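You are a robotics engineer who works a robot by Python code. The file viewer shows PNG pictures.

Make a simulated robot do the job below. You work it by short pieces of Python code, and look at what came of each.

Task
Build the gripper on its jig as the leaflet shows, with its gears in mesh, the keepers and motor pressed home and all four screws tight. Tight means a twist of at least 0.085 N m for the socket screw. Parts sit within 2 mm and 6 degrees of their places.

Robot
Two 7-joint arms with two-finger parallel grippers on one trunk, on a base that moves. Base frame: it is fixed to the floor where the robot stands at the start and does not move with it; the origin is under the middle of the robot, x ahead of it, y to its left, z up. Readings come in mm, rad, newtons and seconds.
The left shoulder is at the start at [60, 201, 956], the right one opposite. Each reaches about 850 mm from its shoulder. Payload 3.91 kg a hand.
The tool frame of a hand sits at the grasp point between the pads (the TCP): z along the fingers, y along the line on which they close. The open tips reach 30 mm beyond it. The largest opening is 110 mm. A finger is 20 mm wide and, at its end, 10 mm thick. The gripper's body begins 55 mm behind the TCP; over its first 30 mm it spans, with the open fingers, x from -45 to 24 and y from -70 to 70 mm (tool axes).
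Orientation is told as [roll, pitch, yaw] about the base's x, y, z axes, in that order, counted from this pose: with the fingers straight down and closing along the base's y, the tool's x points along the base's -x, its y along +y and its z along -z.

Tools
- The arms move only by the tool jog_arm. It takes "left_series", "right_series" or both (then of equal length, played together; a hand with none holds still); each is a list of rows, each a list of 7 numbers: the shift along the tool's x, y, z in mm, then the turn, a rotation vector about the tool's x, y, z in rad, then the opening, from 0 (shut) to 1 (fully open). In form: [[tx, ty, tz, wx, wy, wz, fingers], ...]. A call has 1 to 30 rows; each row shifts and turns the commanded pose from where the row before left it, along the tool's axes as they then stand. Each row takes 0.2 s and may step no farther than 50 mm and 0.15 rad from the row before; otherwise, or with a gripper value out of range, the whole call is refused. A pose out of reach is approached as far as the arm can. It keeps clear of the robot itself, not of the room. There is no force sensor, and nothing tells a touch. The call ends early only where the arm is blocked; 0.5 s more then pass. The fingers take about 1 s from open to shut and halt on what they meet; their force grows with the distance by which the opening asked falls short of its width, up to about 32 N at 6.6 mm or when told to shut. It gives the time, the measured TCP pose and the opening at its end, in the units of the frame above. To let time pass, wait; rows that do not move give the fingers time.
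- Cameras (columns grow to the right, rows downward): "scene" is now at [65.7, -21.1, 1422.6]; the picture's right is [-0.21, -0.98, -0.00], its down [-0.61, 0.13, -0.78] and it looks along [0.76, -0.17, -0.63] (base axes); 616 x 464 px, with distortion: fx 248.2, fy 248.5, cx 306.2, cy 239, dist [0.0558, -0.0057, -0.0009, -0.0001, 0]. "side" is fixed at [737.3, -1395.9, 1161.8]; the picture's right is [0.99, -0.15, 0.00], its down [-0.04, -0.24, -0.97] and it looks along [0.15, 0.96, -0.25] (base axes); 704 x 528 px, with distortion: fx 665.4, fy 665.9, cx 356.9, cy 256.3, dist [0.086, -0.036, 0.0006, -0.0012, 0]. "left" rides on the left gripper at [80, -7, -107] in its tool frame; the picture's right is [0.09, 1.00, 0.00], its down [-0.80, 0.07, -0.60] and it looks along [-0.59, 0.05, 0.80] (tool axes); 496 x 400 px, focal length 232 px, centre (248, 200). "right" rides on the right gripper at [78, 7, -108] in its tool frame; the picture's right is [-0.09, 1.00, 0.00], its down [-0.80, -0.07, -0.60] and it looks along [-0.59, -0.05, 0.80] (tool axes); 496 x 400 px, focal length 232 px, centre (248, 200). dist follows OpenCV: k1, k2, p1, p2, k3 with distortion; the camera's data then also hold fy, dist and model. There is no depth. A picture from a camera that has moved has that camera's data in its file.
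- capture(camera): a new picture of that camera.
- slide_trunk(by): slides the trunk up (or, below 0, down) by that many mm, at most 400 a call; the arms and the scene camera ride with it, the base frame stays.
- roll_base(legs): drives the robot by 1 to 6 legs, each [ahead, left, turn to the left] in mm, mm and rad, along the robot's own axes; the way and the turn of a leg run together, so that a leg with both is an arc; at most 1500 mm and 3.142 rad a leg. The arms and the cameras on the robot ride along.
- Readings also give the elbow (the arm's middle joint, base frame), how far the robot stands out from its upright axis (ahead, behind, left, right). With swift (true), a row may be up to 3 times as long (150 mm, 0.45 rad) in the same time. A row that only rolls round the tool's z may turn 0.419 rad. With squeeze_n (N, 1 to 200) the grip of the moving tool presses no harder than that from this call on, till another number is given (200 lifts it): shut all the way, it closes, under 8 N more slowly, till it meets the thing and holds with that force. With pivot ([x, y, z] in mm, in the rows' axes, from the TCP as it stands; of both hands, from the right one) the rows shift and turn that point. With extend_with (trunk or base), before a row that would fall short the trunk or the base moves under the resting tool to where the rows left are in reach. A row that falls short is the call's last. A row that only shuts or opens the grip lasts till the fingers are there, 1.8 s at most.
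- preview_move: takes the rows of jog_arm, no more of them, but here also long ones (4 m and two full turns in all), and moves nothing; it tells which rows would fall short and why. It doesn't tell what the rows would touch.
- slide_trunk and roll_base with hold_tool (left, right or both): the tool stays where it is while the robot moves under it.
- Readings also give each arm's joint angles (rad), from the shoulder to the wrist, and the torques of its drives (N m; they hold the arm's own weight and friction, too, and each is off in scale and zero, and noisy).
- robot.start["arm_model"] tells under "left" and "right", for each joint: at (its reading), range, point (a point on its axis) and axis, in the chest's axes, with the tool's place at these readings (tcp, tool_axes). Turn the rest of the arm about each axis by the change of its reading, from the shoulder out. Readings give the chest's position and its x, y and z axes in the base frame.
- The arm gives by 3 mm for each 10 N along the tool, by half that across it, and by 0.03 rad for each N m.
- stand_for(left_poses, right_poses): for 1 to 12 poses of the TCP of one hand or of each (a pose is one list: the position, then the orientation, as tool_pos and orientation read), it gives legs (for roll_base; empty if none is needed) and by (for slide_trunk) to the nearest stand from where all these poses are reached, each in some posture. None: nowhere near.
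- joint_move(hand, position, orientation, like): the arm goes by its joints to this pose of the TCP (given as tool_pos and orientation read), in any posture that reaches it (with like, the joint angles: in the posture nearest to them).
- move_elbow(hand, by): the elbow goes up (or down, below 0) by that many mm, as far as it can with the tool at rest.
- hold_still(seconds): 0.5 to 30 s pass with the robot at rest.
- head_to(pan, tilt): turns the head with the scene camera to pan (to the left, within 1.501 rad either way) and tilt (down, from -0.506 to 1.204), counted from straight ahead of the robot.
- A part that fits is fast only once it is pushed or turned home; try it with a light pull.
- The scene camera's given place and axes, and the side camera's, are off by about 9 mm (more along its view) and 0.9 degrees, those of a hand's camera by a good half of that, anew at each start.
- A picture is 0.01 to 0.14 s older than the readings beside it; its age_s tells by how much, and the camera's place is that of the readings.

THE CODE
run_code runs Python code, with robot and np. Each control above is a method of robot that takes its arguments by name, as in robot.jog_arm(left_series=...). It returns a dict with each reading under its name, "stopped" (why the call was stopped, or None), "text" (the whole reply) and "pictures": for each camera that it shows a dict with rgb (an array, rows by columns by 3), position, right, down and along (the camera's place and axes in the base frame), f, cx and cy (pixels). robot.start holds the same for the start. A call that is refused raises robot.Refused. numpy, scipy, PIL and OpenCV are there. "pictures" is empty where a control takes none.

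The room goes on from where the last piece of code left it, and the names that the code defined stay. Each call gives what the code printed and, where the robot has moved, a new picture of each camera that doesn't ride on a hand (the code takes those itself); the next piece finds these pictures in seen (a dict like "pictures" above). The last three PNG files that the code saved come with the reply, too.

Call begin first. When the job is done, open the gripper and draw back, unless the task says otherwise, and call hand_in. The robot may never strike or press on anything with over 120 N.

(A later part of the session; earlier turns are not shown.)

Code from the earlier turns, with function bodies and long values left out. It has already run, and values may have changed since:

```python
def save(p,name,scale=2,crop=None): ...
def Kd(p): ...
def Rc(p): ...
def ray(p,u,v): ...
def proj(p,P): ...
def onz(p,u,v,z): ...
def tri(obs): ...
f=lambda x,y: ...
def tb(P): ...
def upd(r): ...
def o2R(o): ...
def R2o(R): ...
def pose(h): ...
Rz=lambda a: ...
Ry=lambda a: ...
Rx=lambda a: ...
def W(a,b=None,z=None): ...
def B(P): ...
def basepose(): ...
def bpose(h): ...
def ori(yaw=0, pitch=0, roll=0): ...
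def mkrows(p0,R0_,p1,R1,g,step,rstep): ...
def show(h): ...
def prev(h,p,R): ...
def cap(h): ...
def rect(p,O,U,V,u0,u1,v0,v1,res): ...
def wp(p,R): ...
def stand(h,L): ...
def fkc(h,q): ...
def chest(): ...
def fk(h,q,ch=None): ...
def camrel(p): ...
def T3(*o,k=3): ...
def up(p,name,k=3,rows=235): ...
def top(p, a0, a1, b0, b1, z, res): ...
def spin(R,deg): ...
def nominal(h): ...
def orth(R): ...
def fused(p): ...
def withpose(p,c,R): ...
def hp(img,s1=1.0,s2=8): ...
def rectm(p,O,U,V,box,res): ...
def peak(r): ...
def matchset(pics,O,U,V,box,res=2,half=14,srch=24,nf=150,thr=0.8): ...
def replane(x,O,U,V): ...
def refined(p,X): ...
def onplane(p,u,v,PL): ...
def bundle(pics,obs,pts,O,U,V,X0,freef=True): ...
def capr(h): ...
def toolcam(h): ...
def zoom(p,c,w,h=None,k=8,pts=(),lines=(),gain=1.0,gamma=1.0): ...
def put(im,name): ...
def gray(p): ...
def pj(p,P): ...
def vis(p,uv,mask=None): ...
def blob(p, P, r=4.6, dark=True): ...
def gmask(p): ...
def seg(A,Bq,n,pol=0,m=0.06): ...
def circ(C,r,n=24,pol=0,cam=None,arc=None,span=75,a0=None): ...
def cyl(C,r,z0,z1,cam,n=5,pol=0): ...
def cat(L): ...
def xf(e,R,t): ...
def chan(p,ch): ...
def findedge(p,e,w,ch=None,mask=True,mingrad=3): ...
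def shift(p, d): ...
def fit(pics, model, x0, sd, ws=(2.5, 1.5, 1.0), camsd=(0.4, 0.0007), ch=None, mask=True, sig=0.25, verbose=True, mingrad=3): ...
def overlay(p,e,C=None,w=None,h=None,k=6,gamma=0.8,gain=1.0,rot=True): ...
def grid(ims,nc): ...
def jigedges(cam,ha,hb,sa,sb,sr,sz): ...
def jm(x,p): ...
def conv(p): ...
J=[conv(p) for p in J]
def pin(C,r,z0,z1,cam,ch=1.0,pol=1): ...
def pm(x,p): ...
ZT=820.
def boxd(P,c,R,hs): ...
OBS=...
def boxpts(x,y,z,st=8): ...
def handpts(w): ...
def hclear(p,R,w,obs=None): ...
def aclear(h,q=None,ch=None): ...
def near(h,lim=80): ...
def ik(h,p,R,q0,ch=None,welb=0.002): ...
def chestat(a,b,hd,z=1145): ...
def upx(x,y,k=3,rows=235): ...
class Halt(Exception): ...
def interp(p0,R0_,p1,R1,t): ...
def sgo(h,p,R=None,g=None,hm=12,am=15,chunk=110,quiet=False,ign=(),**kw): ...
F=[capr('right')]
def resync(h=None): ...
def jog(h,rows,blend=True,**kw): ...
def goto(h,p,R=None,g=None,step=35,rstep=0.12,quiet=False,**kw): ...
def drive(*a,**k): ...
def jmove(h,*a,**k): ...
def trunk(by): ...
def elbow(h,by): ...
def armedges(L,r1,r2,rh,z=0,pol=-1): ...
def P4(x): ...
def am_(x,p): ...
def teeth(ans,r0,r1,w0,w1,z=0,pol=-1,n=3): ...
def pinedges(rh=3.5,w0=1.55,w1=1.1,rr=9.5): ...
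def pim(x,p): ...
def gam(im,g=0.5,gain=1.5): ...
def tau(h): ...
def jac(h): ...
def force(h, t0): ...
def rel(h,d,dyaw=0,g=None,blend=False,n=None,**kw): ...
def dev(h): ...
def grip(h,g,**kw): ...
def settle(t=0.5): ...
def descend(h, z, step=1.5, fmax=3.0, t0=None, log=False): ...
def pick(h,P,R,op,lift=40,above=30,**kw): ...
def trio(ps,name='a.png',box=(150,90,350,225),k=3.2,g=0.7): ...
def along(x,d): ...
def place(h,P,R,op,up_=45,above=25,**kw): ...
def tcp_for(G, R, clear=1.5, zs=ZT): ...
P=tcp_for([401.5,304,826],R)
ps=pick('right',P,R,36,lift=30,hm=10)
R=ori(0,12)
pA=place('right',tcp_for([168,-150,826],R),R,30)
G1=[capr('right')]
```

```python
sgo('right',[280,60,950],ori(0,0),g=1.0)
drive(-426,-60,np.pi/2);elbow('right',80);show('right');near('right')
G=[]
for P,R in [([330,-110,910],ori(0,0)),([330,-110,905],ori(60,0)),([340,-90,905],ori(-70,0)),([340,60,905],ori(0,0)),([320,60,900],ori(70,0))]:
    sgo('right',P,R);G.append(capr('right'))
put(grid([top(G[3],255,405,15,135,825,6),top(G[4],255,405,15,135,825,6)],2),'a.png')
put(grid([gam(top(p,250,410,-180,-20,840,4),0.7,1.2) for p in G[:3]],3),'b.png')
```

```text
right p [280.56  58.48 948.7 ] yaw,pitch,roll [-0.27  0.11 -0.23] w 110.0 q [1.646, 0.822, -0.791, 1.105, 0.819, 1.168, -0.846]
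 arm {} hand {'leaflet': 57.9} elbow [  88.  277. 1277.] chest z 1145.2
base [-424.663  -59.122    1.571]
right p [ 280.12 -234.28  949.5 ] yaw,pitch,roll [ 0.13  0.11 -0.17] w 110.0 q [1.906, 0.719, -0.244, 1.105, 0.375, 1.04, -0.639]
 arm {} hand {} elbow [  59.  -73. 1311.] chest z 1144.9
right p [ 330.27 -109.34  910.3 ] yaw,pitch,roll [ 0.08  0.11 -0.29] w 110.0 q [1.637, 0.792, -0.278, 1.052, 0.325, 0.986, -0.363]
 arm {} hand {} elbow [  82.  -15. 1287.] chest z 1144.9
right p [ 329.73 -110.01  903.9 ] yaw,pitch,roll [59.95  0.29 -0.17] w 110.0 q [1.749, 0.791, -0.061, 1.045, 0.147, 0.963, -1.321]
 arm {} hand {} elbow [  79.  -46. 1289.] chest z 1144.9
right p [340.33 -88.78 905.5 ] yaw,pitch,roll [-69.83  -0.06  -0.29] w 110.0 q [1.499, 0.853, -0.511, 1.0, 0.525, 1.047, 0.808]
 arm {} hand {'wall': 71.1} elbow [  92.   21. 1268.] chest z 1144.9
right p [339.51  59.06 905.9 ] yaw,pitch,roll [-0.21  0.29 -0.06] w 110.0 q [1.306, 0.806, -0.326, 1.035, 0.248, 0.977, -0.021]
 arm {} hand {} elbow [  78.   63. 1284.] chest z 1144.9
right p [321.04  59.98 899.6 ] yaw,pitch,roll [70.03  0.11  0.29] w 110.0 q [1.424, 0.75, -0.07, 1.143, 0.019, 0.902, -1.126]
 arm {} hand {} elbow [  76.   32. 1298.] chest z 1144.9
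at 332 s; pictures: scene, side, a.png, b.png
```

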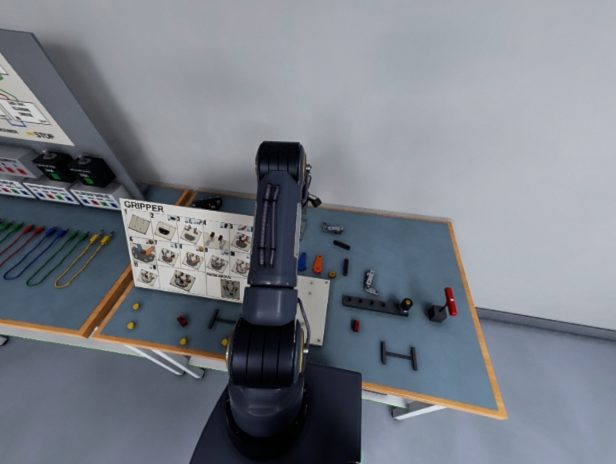

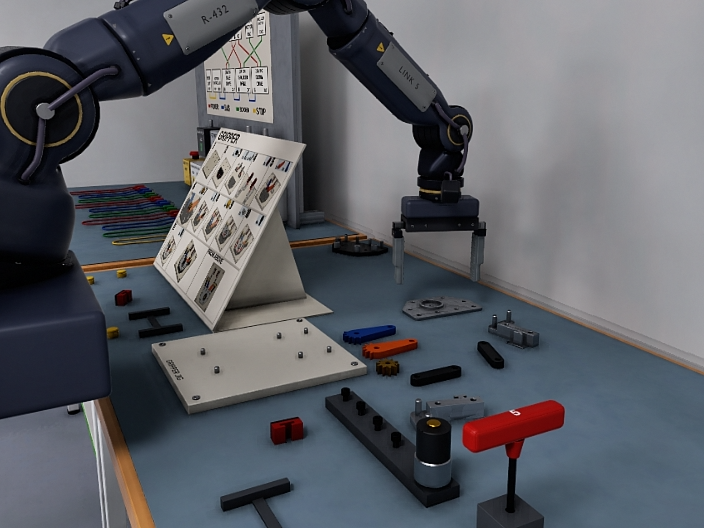

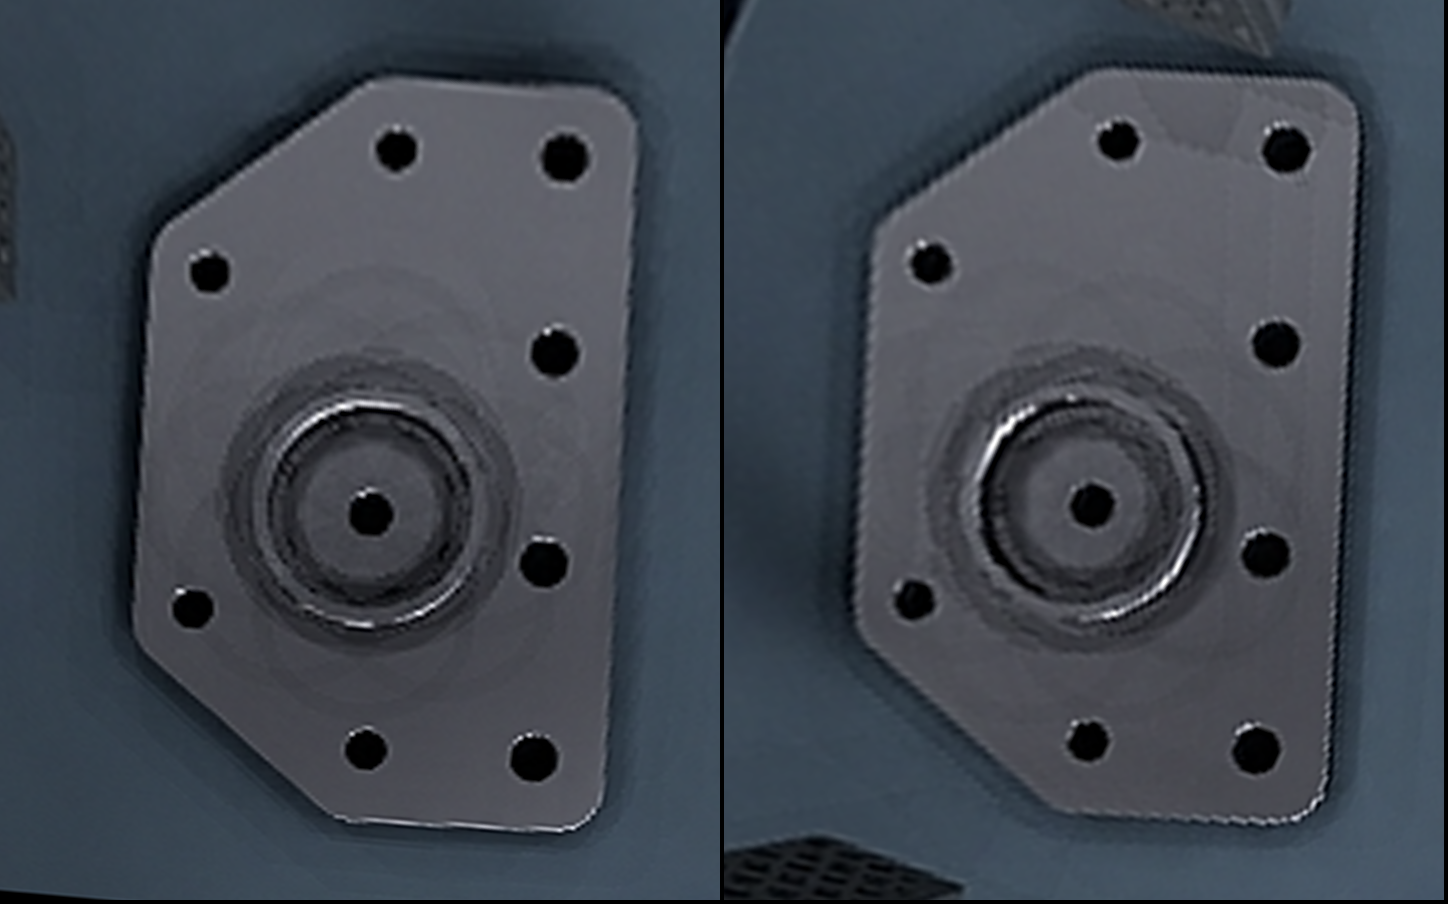

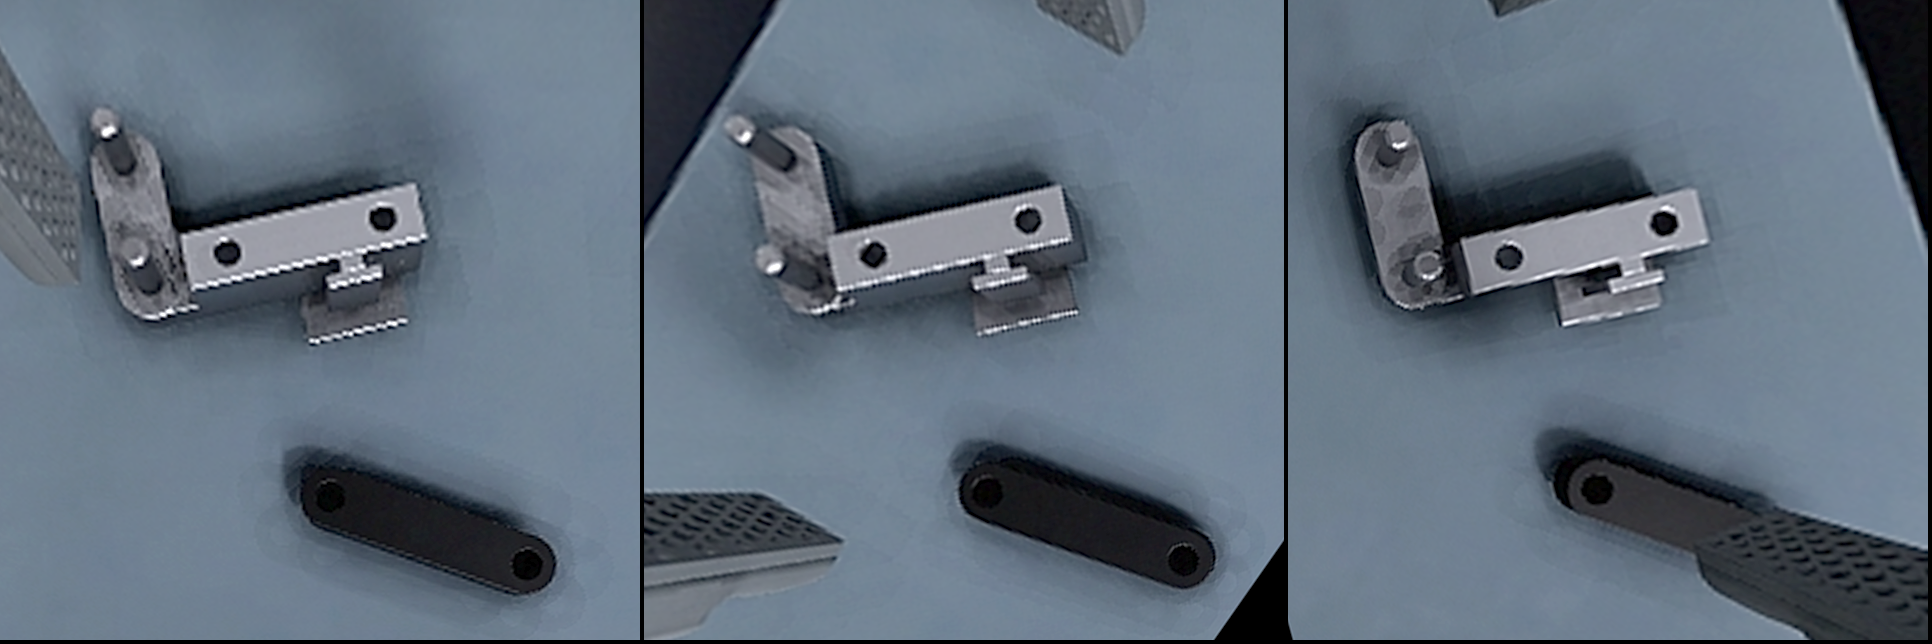

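```python
def poly(V,z,n=10,pol=-1,m=0.15): return [seg([*V[i],z],[*V[(i+1)%len(V)],z],n,pol,m) for i in range(len(V))]
CG=dict(p1=17.5,p2=50,s1x=-28,s1y=50,s2x=-58,s2y=28,mx=-29,my=-7.7,rp=3.9,rs=3.4,rm=3.7,xf=12,xb=-68,yw=62,xc=-34,yb=34)
def covedges(g,z=0,outline=True):
    L=[circ([0,sg*y,z],g['rp'],14,1) for sg in(-1,1) for y in(g['p1'],g['p2'])]+[circ([x,sg*y,z],g['rs'],14,1) for sg in(-1,1) for x,y in((g['s1x'],g['s1y']),(g['s2x'],g['s2y']))]+[circ([g['mx'],g['my'],z],g['rm'],14,1)]
    if outline: L+=poly([(g['xf'],-g['yw']),(g['xf'],g['yw']),(g['xc'],g['yw']),(g['xb'],g['yb']),(g['xb'],-g['yb']),(g['xc'],-g['yw'])],z,10,-1,0.18)
    return L
ck=list(CG)
def cm(x,p): return xf(cat(covedges(dict(zip(ck,x[4:])))),*P4(x))
xc,Gc,D=fit([G[3],G[4],G1[1],F[6]],cm,[329.2,43.5,825,-93,*CG.values()],[2,2,2,2]+[1]*len(ck),ws=(3,2,1.2));print(D[:,:3])
CG=dict(zip(ck,xc[4:].round(2)));print(CG)
def fingtop(x0=-10,x1=49,hw=7,rh=3.3,d=40): return poly([(x0,-hw),(x1,-hw),(x1,hw),(x0,hw)],0,10,-1,0.12)+[circ([0,0,0],rh,14,1),circ([d,0,0],rh,14,1)]
def fm(x,p): return xf(cat(fingtop(*x[4:9])),*P4(x))
xf1,Gf,D=fit(G[:3],fm,[346.5,-76,840,-77.7,-10,49,7,3.3,40],[2,2,3,2,1,1,1,1,1],ws=(3,2,1.2))
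def linkedges(L=55,r=8,rh=3.9,z=0): return [circ([0,0,z],rh,16,1),circ([L,0,z],rh,16,1)]
def lm(x,p): return xf(cat(linkedges(x[4],8,x[5])),*P4(x))
o=[tri([(p,*pj(p,[410-y/4,-20-x/4,840])) for p,(x,y) in zip(G[:3],L)]) for L in([(330,496),(342,492),(308,490)],[(527,564),(539,559)])];print(o)
put(grid([overlay(Gc[0],cm(xc,Gc[0]),k=5),overlay(Gf[0],fm(xf1,Gf[0]),k=8)],2),'a.png')
```

```text
fit n 613 med 0.086 inl 0.99 
 x [329.18  43.69 824.09 -92.89  17.65  50.33 -28.14  50.31 -58.33  28.16 -29.39 -10.89   3.88   3.29   3.59  12.01 -68.38  62.43 -32.87  33.9 ] 
 sd [0.25 0.21 0.46 0.03 0.05 0.12 0.07 0.11 0.13 0.07 0.08 0.05 0.02 0.02 0.03 0.06 0.15 0.14 0.14 0.12]
[[ 0.235  0.281  0.09 ]
 [-0.992 -0.333 -0.18 ]
 [ 0.702 -0.07   0.666]
 [ 0.057  0.115 -0.54 ]]
{'p1': np.float64(17.65), 'p2': np.float64(50.33), 's1x': np.float64(-28.14), 's1y': np.float64(50.31), 's2x': np.float64(-58.33), 's2y': np.float64(28.16), 'mx': np.float64(-29.39), 'my': np.float64(-10.89), 'rp': np.float64(3.88), 'rs': np.float64(3.29), 'rm': np.float64(3.59), 'xf': np.float64(12.01), 'xb': np.float64(-68.38), 'yw': np.float64(62.43), 'xc': np.float64(-32.87), 'yb': np.float64(33.9)}
fit n 204 med 0.1 inl 0.99 
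 x [346.73 -76.24 838.56 -77.58 -10.83  49.84   7.1    3.35  40.03] 
 sd [0.3  0.25 0.62 0.09 0.08 0.17 0.04 0.03 0.15]
[(array([ 286.811, -101.91 ,  830.675]), [0.97, 0.22, 1.18]), (array([ 269.58 , -153.911,  831.997]), [0.07, 0.07])]
at 332 s; pictures: a.png
```

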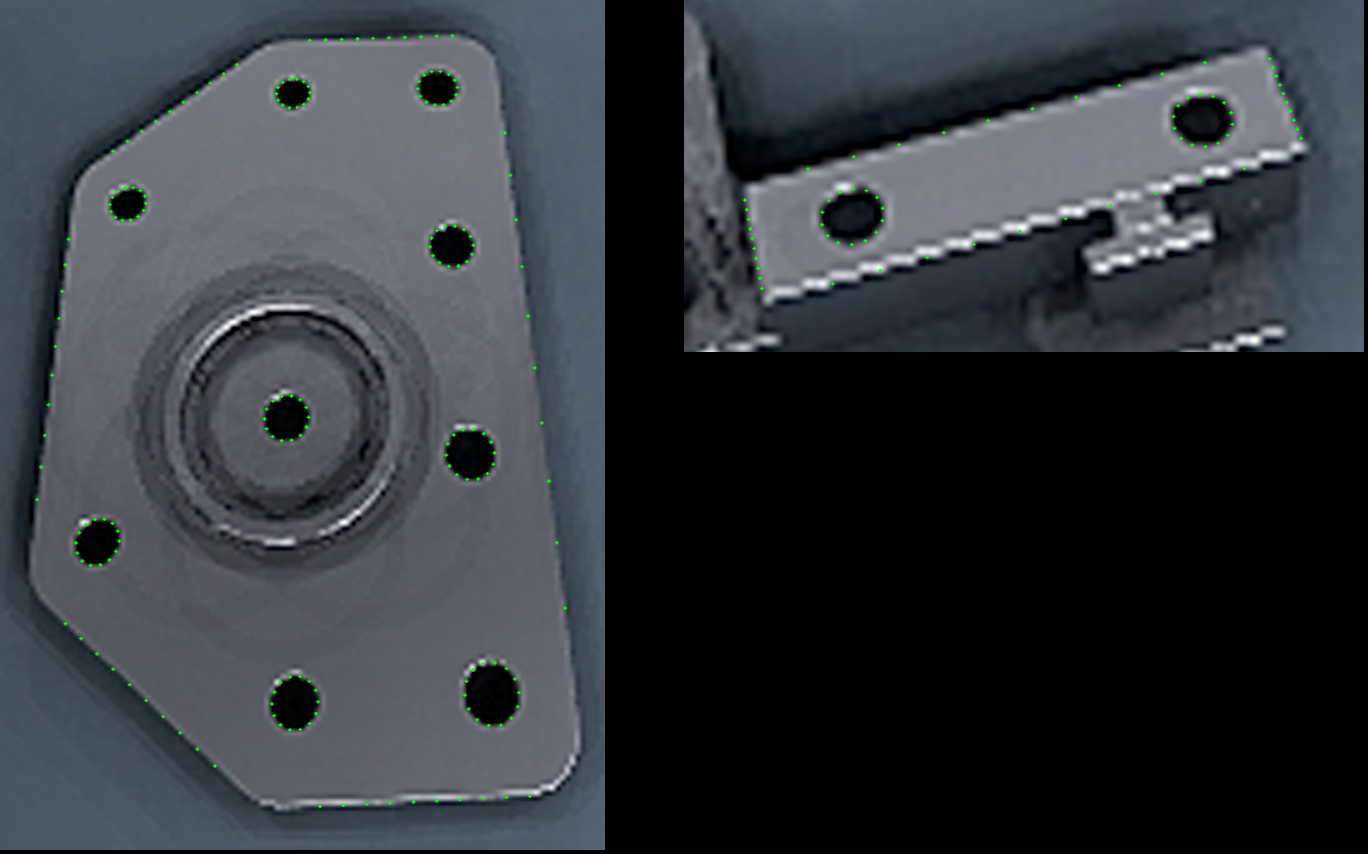

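```python
CG.update(p1=17.5,p2=50,s1x=-28,s1y=50,s2x=-58,s2y=28,mx=-29.22,my=-10.8,rp=3.85,rs=3.27,rm=3.57,xf=11.95,xb=-67.95,yw=62,xc=-32.66,yb=33.7)
sgo('right',[280,-128,900],ori(71.7,0),g=0.35)
ps=pick('right',[278.2,-127.9,851.5],ori(71.7,0),36,lift=50)
sgo('right',[230,-290,905],ori(0,0))
pA=place('right',[175,-303,851.5],ori(0,0),28,up_=60)
sgo('right',[300,-130,915],ori(-30,0));elbow('right',60)
ps2=pick('right',[*along(xf1,5),855],ori(xf1[3],0),34,lift=55,above=40)
trio([ps[2],pA,ps2[2]])
```

```text
right p [ 281.34 -129.74  899.  ] yaw,pitch,roll [71.64  0.17 -0.06] w 38.5 q [1.841, 0.696, 0.012, 1.285, 0.117, 0.824, -1.576]
 arm {} hand {} elbow [  60.  -55. 1317.] chest z 1144.9
width 15.6 f [-0.4 -0.1 -0.2] dev [-0.9  0.  -0.7]
 arm {} hand {} elbow [  75.  -61. 1289.] chest z 1144.9
lifted, width 15.6
right p [ 230.18 -289.15  904.8 ] yaw,pitch,roll [ 0.13 -0.06  0.23] w 15.6 q [2.046, 0.785, -0.209, 1.185, 0.438, 0.932, -0.826]
 arm {} hand {} elbow [  56. -109. 1294.] chest z 1144.9
contact at cmd z 850.0 [ 0.6 -0.5  4.3]
 arm {} hand {'key': 61.1} elbow [  42. -111. 1322.] chest z 1144.6
right p [ 299.87 -129.84  914.9 ] yaw,pitch,roll [-30.    -0.     0.11] w 28.4 q [1.592, 0.744, -0.431, 1.189, 0.482, 0.958, 0.005]
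 arm {} hand {} elbow [  80.   -6. 1301.] chest z 1144.3
width 13.3 f [ 0.4  0.3 -0.9] dev [-0.6 -0.7 -1.5]
 arm {} hand {'wall': 68.0} elbow [ 102.   21. 1231.] chest z 1144.5
lifted, width 13.3
at 363 s; pictures: scene, side, a.png
```

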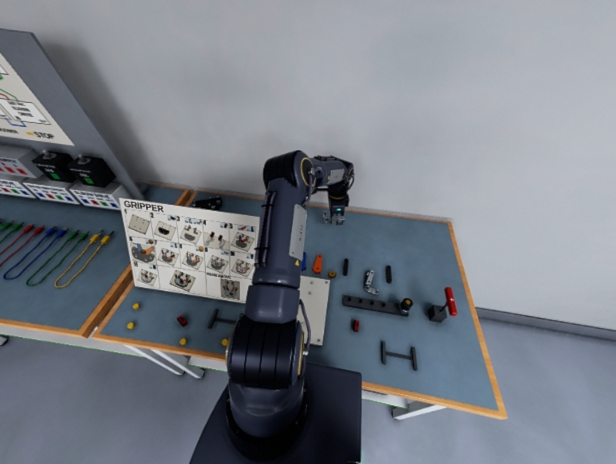

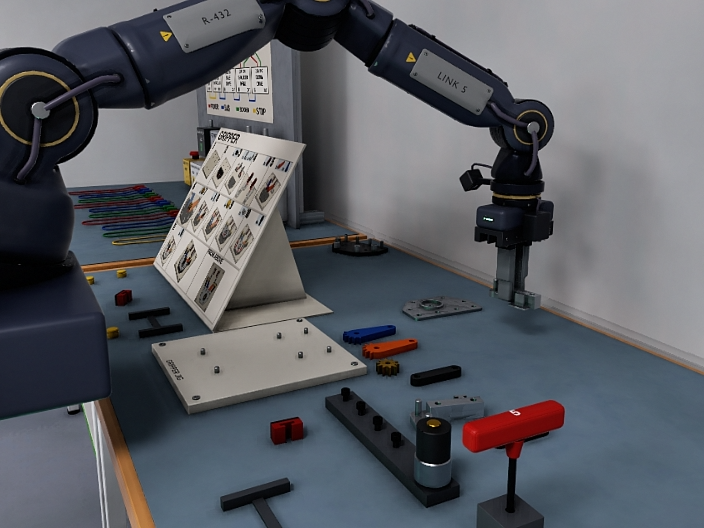

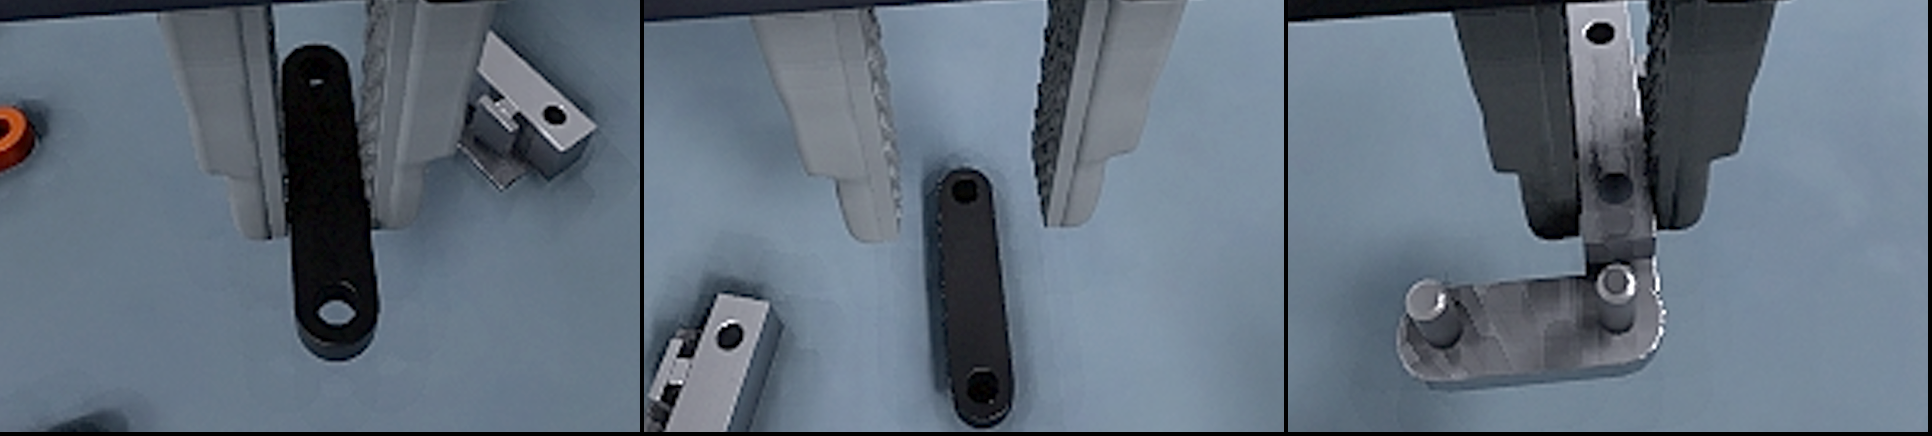

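```python
sgo('right',[250,-250,960],ori(-20,0));sgo('right',[190,-340,990],ori(-60,0))
pk=capr('right');up(pk,'a.png')
print(onz(J[0],*upx(1080,268),855),onz(J[0],*upx(1228,290),945),onz(J[0],*upx(1180,162),950),onz(J[0],*upx(835,261),875))
```

```text
right p [ 249.89 -249.88  959.3 ] yaw,pitch,roll [-20.04   0.06   0.06] w 13.3 q [1.92, 0.663, -0.304, 1.211, 0.436, 1.025, -0.389]
 arm {} hand {} elbow [  52.  -69. 1329.] chest z 1145.4
right p [ 189.64 -338.94  988.8 ] yaw,pitch,roll [-59.97  -0.11   0.06] w 13.3 q [2.072, 0.674, -0.433, 1.197, 0.581, 1.126, 0.028]
 arm {} hand {} elbow [  41. -100. 1327.] chest z 1145.4
[  48.142 -444.964  855.   ] [   4.05  -433.716  945.   ] [  41.261 -434.908  950.   ] [  50.16  -341.645  875.   ]
at 368 s; pictures: scene, side, a.png
```

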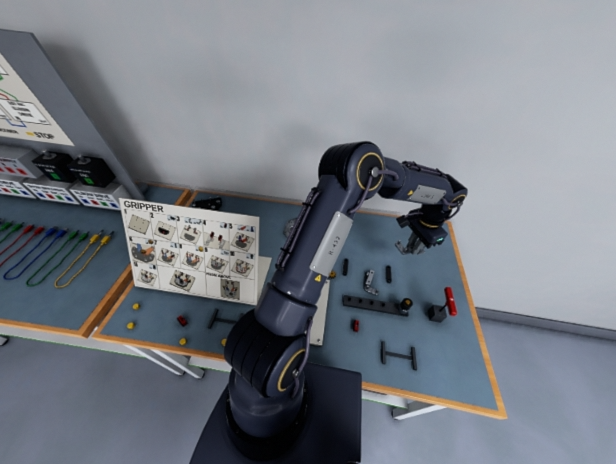

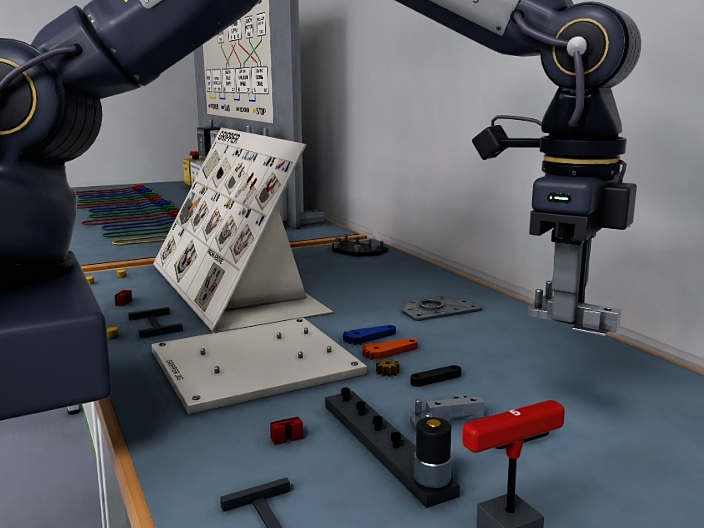

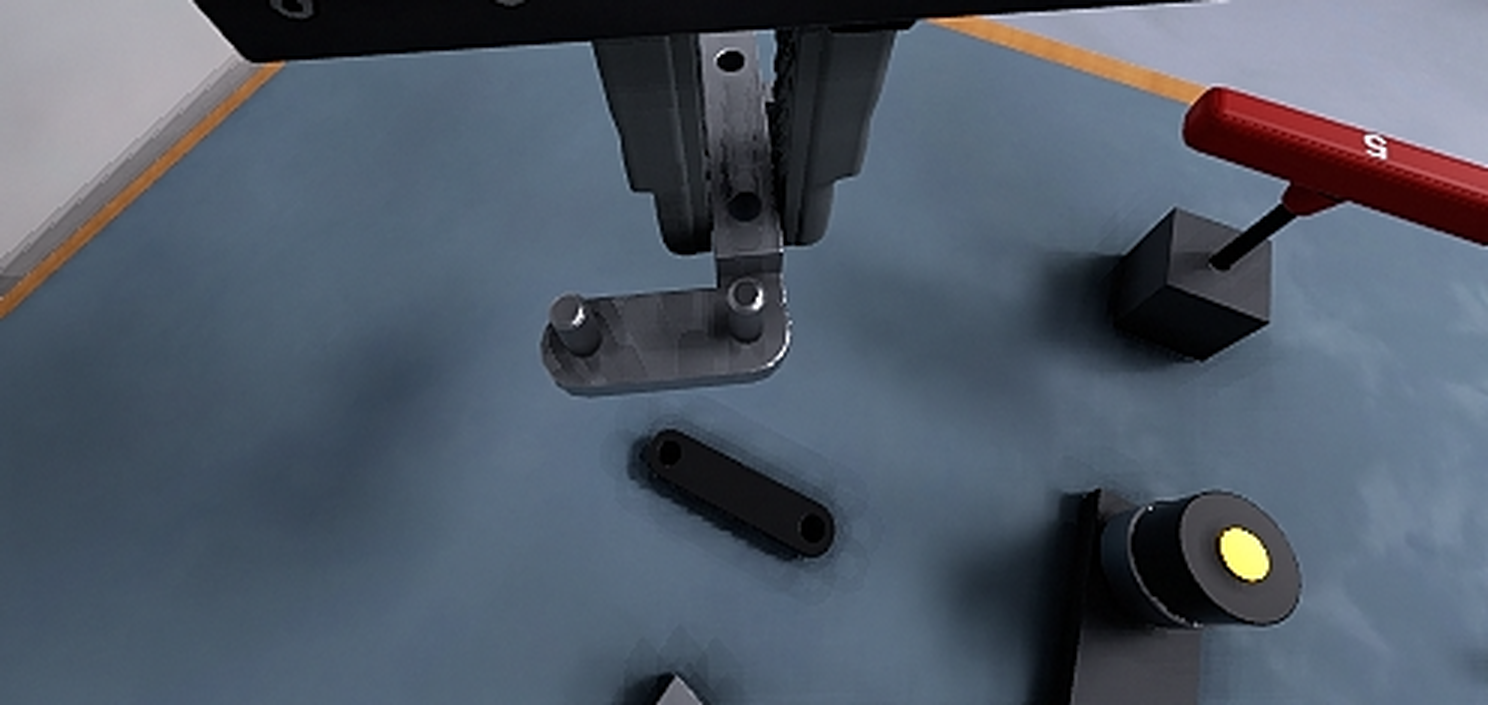

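```python
TU=lambda *o:tri([(p,*upx(x,y)) for p,x,y in o])
print('5',TU((J[0],1180,162),(pk,1376,147)),'hole',TU((J[0],1080,268),(pk,1217,265)),'motor',TU((J[0],835,261),(pk,1245,553)))
K5=TU((J[0],1180,162),(pk,1376,147))[0];print(onz(pk,*upx(1212,90),K5[2]),onz(J[0],*upx(1235,290),K5[2]))
OBS['key']=(np.array([47,-445,880.]),np.eye(3),np.array([50,22,62.]));OBS['motor']=(np.array([49,-338,852.]),np.eye(3),np.array([18,18,35.]))
sgo('right',[180,-372,915],ori(0,0))
pA=place('right',[170,-372,855],ori(0,0),30,up_=60,above=35)
sgo('right',[280,-150,930],ori(0,0),g=96/110);elbow('right',60)
c0=along(xc,-28);print(c0)
sgo('right',[*c0,900],ori(xc[3]+90,0))
ps=pick('right',[*c0,850.6],ori(xc[3]+90,0),96,lift=50)
trio(ps,box=(110,40,390,225),k=2.3)
```

```text
5 (array([  44.495, -438.918,  943.402]), [0.89, 0.89]) hole (array([  44.481, -439.347,  863.647]), [0.84, 0.84]) motor (array([  44.669, -339.302,  887.732]), [0.17, 0.17])
[  86.267 -439.929  943.402] [   4.449 -436.801  943.402]
right p [ 179.11 -372.85  914.3 ] yaw,pitch,roll [-0.04  0.29 -0.17] w 13.3 q [2.138, 0.846, -0.387, 1.141, 0.644, 1.018, -1.093]
 arm {'key': 70.1} hand {'key': 63.9} elbow [  53. -135. 1282.] chest z 1145.2
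contact at cmd z 854.04 [-0.   1.1  2.4]
 arm {'key': 64.8} hand {'key': 55.8} elbow [  57. -129. 1279.] chest z 1145.1
right p [ 280.   -150.07  929.4 ] yaw,pitch,roll [-0.33  0.06  0.  ] w 96.2 q [1.576, 0.703, -0.525, 1.262, 0.56, 0.969, -0.621]
 arm {} hand {} elbow [  69.    0. 1311.] chest z 1144.5
[330.595  71.65 ]
right p [331.06  72.87 899.9 ] yaw,pitch,roll [-2.67 -0.   -0.06] w 96.2 q [1.304, 0.792, -0.264, 1.077, 0.182, 0.944, 0.079]
 arm {} hand {} elbow [  76.   66. 1289.] chest z 1144.8
width 79.8 f [-0.6  0.3  1. ] dev [-1.1  0.6  0.8]
 arm {'leaflet': 66.5} hand {} elbow [  85.   66. 1253.] chest z 1144.4
lifted, width 79.8
at 393 s; pictures: scene, side, a.png
```

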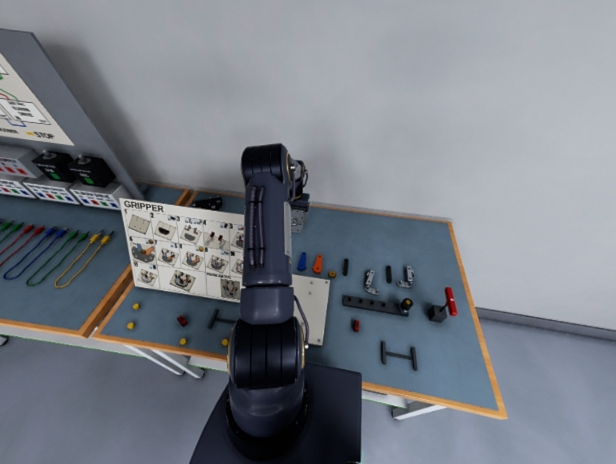

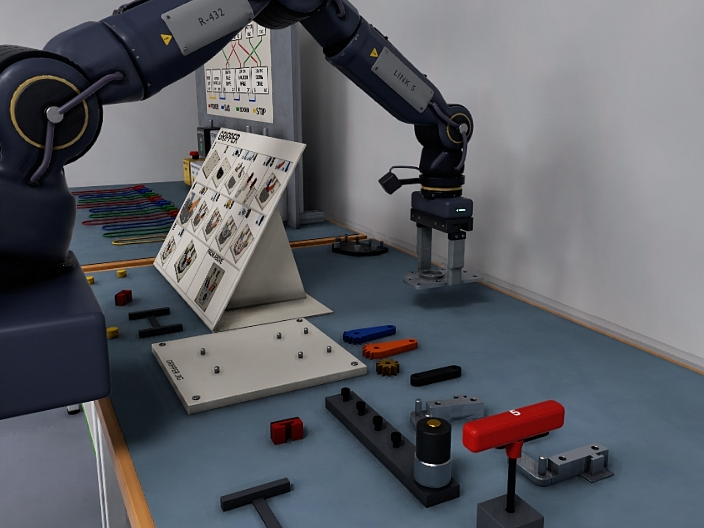

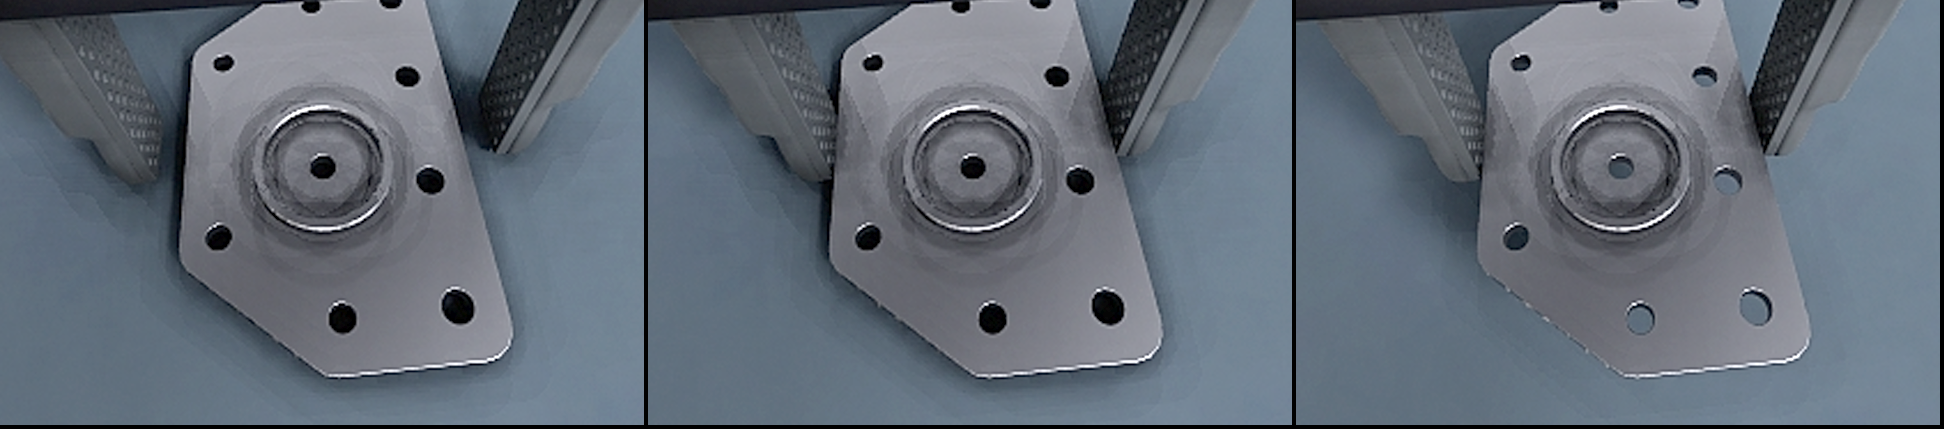

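```python
OBS['key']=(np.array([44.5,-439,882.]),np.eye(3),np.array([47,20,62.]));OBS['motor']=(np.array([44.7,-339.3,853.]),np.eye(3),np.array([18,18,35.]))
sgo('right',[300,-60,925],ori(45,0))
drive(-428,-230,np.pi/2)
sgo('right',[230,-500,925],ori(90,0))
pA=place('right',[185,-515,850.6],ori(90,0),94,up_=70)
sgo('right',[290,-330,950],ori(20,0),g=0.5)
trio([pA],box=(110,40,390,225),k=2.3)
```

```text
right p [299.63 -59.83 925.9 ] yaw,pitch,roll [45.11 -0.23  0.  ] w 79.8 q [1.662, 0.649, -0.052, 1.258, 0.094, 0.89, -0.96]
 arm {} hand {} elbow [  58.  -17. 1328.] chest z 1144.4
base [-429.838 -233.638    1.572]
right p [ 230.34 -499.31  924.3 ] yaw,pitch,roll [89.86 -0.06 -0.17] w 79.8 q [2.142, 0.812, -0.157, 1.059, 0.386, 1.023, -2.389]
 arm {} hand {'key': 75.4} elbow [  45. -306. 1293.] chest z 1144.7
 arm {} hand {'key': 39.9} elbow [  41. -303. 1305.] chest z 1144.2
right p [ 289.8  -330.56  950.5 ] yaw,pitch,roll [20.24 -0.34  0.  ] w 54.8 q [1.604, 0.698, -0.513, 1.182, 0.524, 1.045, -0.944]
 arm {} hand {} elbow [  65. -179. 1314.] chest z 1144.2
at 412 s; pictures: scene, side, a.png
```

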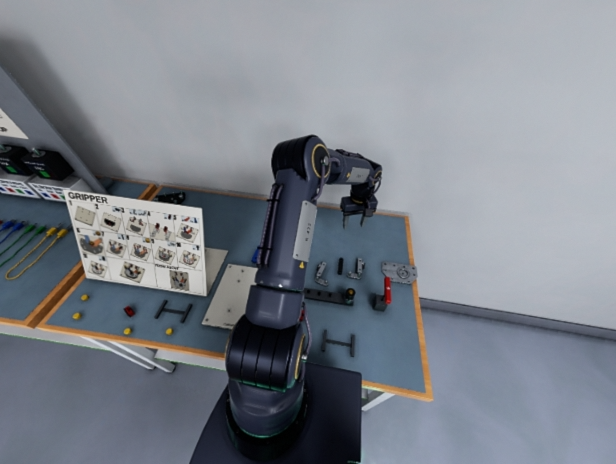

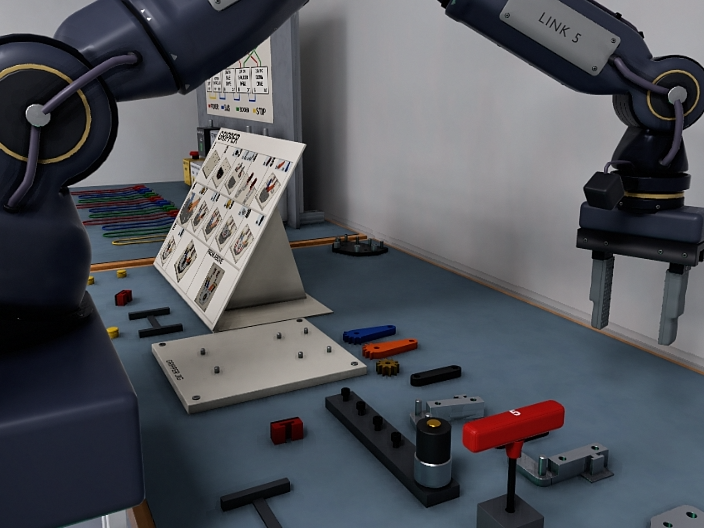

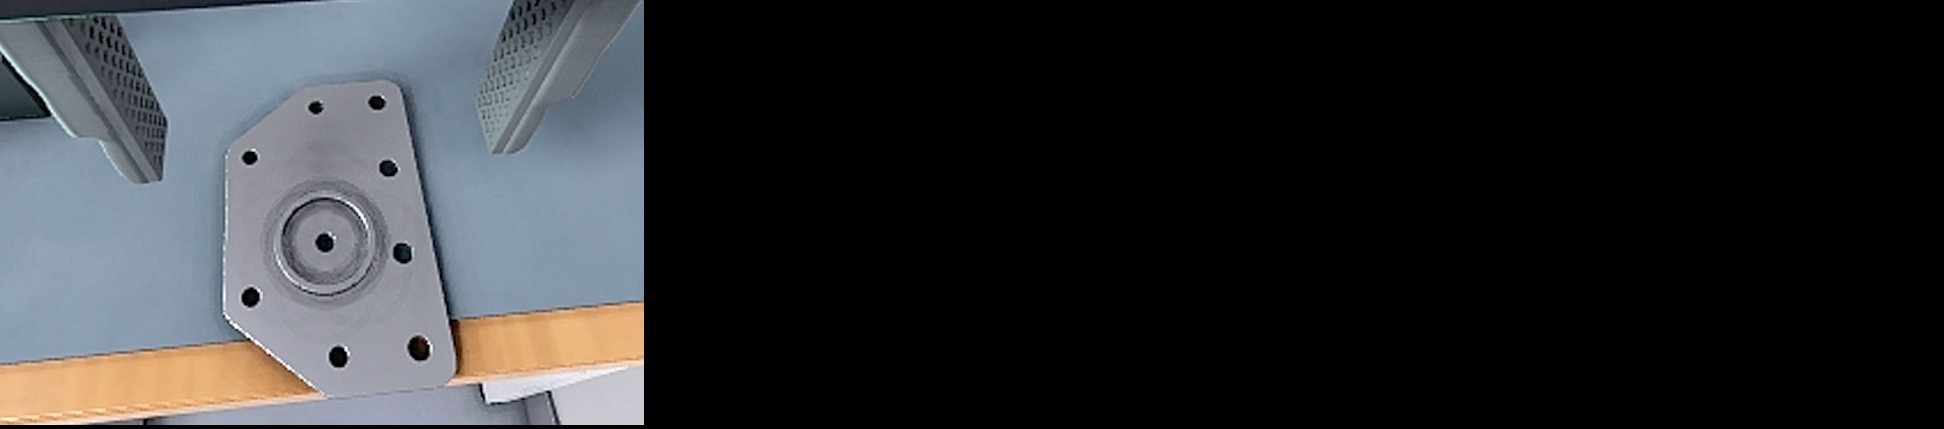

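```python
sgo('right',[310,-200,970],ori(0,0),g=1.0);elbow('right',60)
drive(-428,288,np.pi/2);show('right');near('right')
Bp=[]
for P,R in [([345,470,920],ori(10,5)),([345,465,915],ori(70,0)),([340,470,915],ori(-50,0))]:
    sgo('right',P,R);Bp.append(capr('right'))
put(grid([gam(top(p,320,460,400,560,838,4),0.6) for p in Bp],3),'a.png')
```

```text
right p [ 310.17 -199.43  970.  ] yaw,pitch,roll [-0.04 -0.06 -0.23] w 109.9 q [1.262, 0.665, -0.649, 1.199, 0.501, 1.063, -0.335]
 arm {} hand {} elbow [  56. -110. 1323.] chest z 1145.2
base [-424.775  291.417    1.566]
right p [314.01 316.01 969.9 ] yaw,pitch,roll [-0.5  -0.   -0.11] w 109.9 q [1.492, 0.6, -0.232, 1.199, 0.188, 1.009, -0.162]
 arm {} hand {'leaflet': 76.3} elbow [  55.  364. 1341.] chest z 1145.5
right p [345.11 470.02 920.9 ] yaw,pitch,roll [10.04  5.04  0.  ] w 109.9 q [1.223, 0.766, -0.229, 1.063, 0.105, 0.895, -0.019]
 arm {} hand {} elbow [  71.  430. 1300.] chest z 1145.6
right p [344.09 464.46 915.7 ] yaw,pitch,roll [70.09  0.06  0.  ] w 109.9 q [1.346, 0.813, -0.014, 0.956, -0.073, 1.03, -0.988]
 arm {} hand {'wall': 67.9} elbow [  84.  400. 1280.] chest z 1145.6
right p [341.22 469.11 915.3 ] yaw,pitch,roll [-49.94   0.34   0.11] w 109.9 q [1.138, 0.833, -0.435, 0.983, 0.293, 1.03, 0.941]
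 arm {} hand {'wall': 70.0} elbow [  72.  451. 1281.] chest z 1145.6
at 429 s; pictures: scene, side, a.png
```

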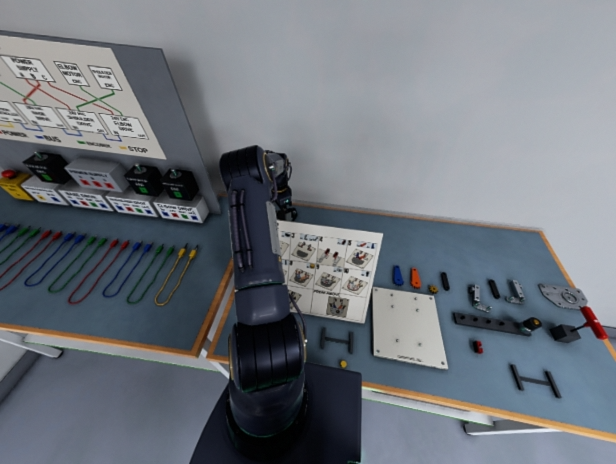

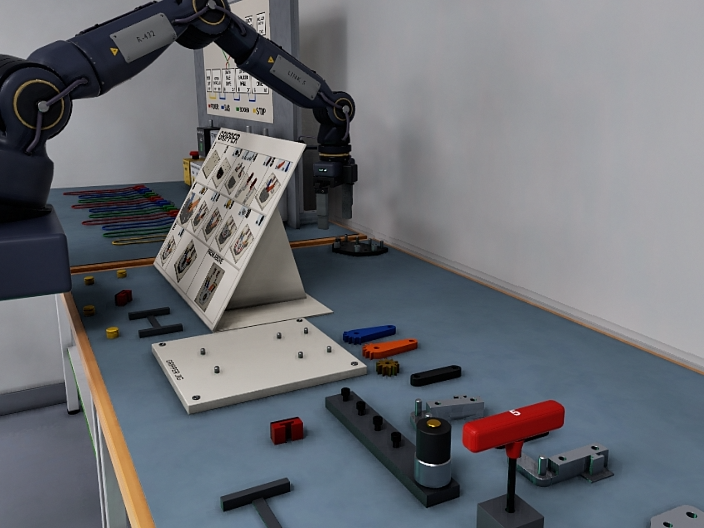

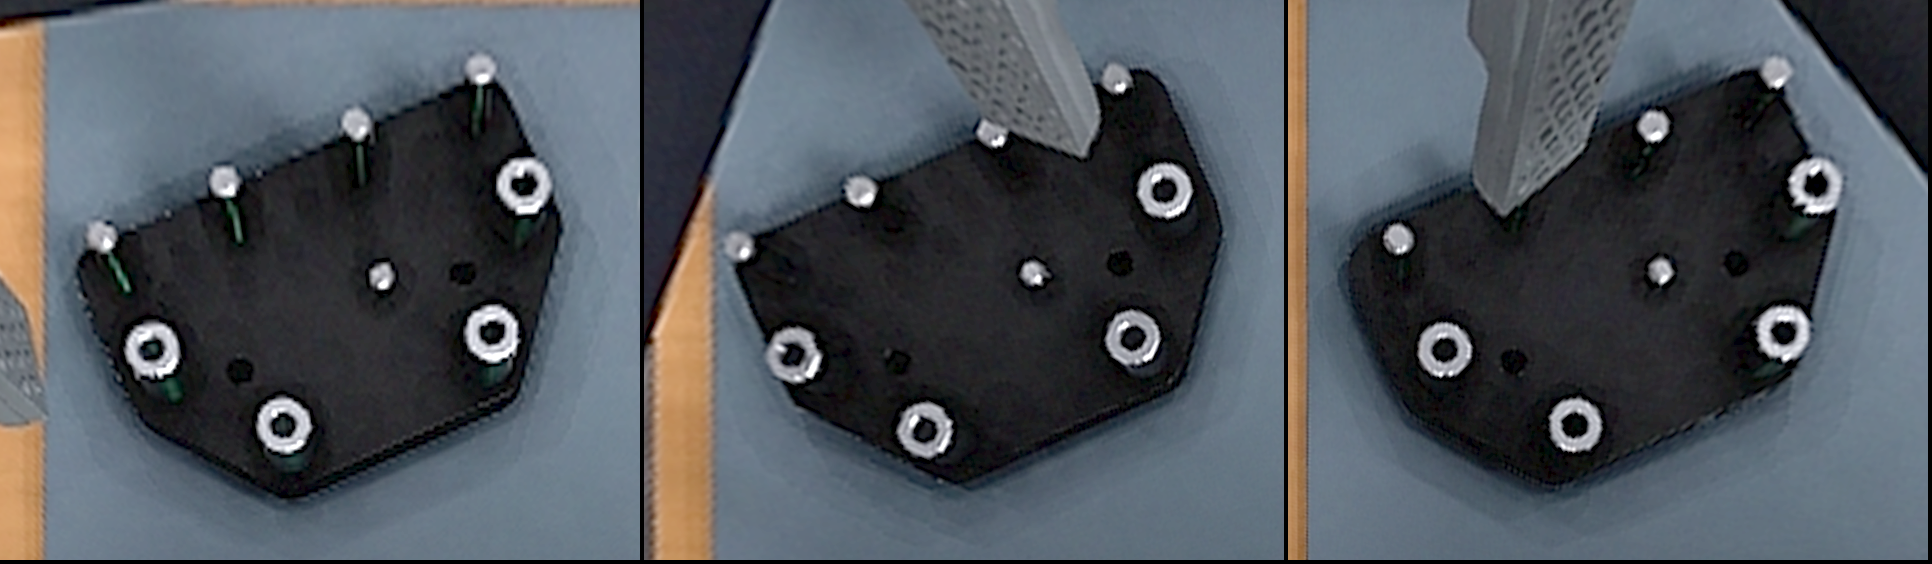

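```python
BG=dict(zs=11.,ro=6.4,ri=3.0,zp=15.,rp=2.9,zg=7.,rg=2.7,hx=-36.,hy=32.,rh=3.3)
SO=[(-28,50),(-28,-50),(-58,28),(-58,-28)];PV=[(0,50),(0,17.5),(0,-17.5),(0,-50)];MO=(-29.22,-10.8)
def baseedges(g,holes=True,pins=True,gp=True,so=True):
    L=[]
    if so:
        for x,y in SO: L+=[circ([x,y,g['zs']],g['ro'],18,-1),circ([x,y,g['zs']],g['ri'],12,1)]
    if pins: L+=[circ([x,y,g['zp']],g['rp'],12,-1) for x,y in PV]
    if gp: L+=[circ([*MO,g['zg']],g['rg'],12,-1)]
    if holes: L+=[circ([g['hx'],sg*g['hy'],0],g['rh'],14,1) for sg in(-1,1)]
    return L
bk=list(BG)
def bm(x,p): return xf(cat(baseedges(dict(zip(bk,x[4:])))),*P4(x))
s1=tri([(p,*pj(p,[460-y/4,560-x/4,838])) for p,(x,y) in zip(Bp,[(283,425),(280,431),(287,425)])]);s2=tri([(p,*pj(p,[460-y/4,560-x/4,838])) for p,(x,y) in zip(Bp,[(523,184),(521,189),(527,184)])]);print(s1,s2)
print(tri([(p,*pj(p,[460-y/4,560-x/4,838])) for p,(x,y) in zip(Bp,[(223,182),(217,192),(223,183)])][:2]),tri([(p,*pj(p,[460-y/4,560-x/4,838])) for p,(x,y) in zip(Bp,[(240,370),(253,360),(226,361)])]),tri([(p,*pj(p,[460-y/4,560-x/4,838])) for p,(x,y) in zip(Bp,[(381,276),(389,273),(372,271)])]))
d=s2[0]-s1[0];yaw=np.degrees(np.arctan2(d[1],d[0])-np.arctan2(-78,30));o=s1[0]-Rz(np.radians(yaw))@[-58,28,11];print(yaw,o)
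xB,Bf,D=fit(Bp+[F[1],F[2],F[3]],bm,[*o,yaw,*BG.values()],[2,2,2,2,2,1,1,2,1,3,1,2,1,1],ws=(2.5,1.5,1.0),mingrad=1.5);print(D[:,:3]);print(dict(zip(bk,xB[4:].round(2))))
put(grid([overlay(p,bm(xB,p),k=6,gamma=0.55) for p in Bf[1:3]],2),'a.png')
```

```text
(array([352.334, 488.822, 840.743]), [0.06, 0.64, 0.58]) (array([412.169, 429.52 , 840.167]), [0.12, 0.5, 0.43])
(array([409.317, 502.674, 843.858]), [0.38, 0.38]) (array([373.173, 502.047, 828.137]), [0.09, 0.23, 0.32]) (array([394.721, 464.941, 832.246]), [0.22, 0.56, 0.39])
24.218897603312104 [416.715 487.08  829.743]
fit n 920 med 0.136 inl 0.93 
 x [416.46 486.59 828.57  23.88  12.44   6.44   3.23  15.48   3.34   4.37   2.73 -34.03  31.92   3.49] 
 sd [0.17 0.17 0.26 0.03 0.18 0.01 0.02 0.18 0.02 0.2  0.04 0.11 0.05 0.03]
[[-0.105  0.012 -0.214]
 [ 0.112  0.228  0.14 ]
 [-0.792 -0.199  0.002]
 [-0.008 -0.198 -0.154]
 [ 0.142  0.195 -0.329]
 [ 0.661 -0.018  0.601]]
{'zs': np.float64(12.44), 'ro': np.float64(6.44), 'ri': np.float64(3.23), 'zp': np.float64(15.48), 'rp': np.float64(3.34), 'zg': np.float64(4.37), 'rg': np.float64(2.73), 'hx': np.float64(-34.03), 'hy': np.float64(31.92), 'rh': np.float64(3.49)}
at 429 s; pictures: a.png
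```

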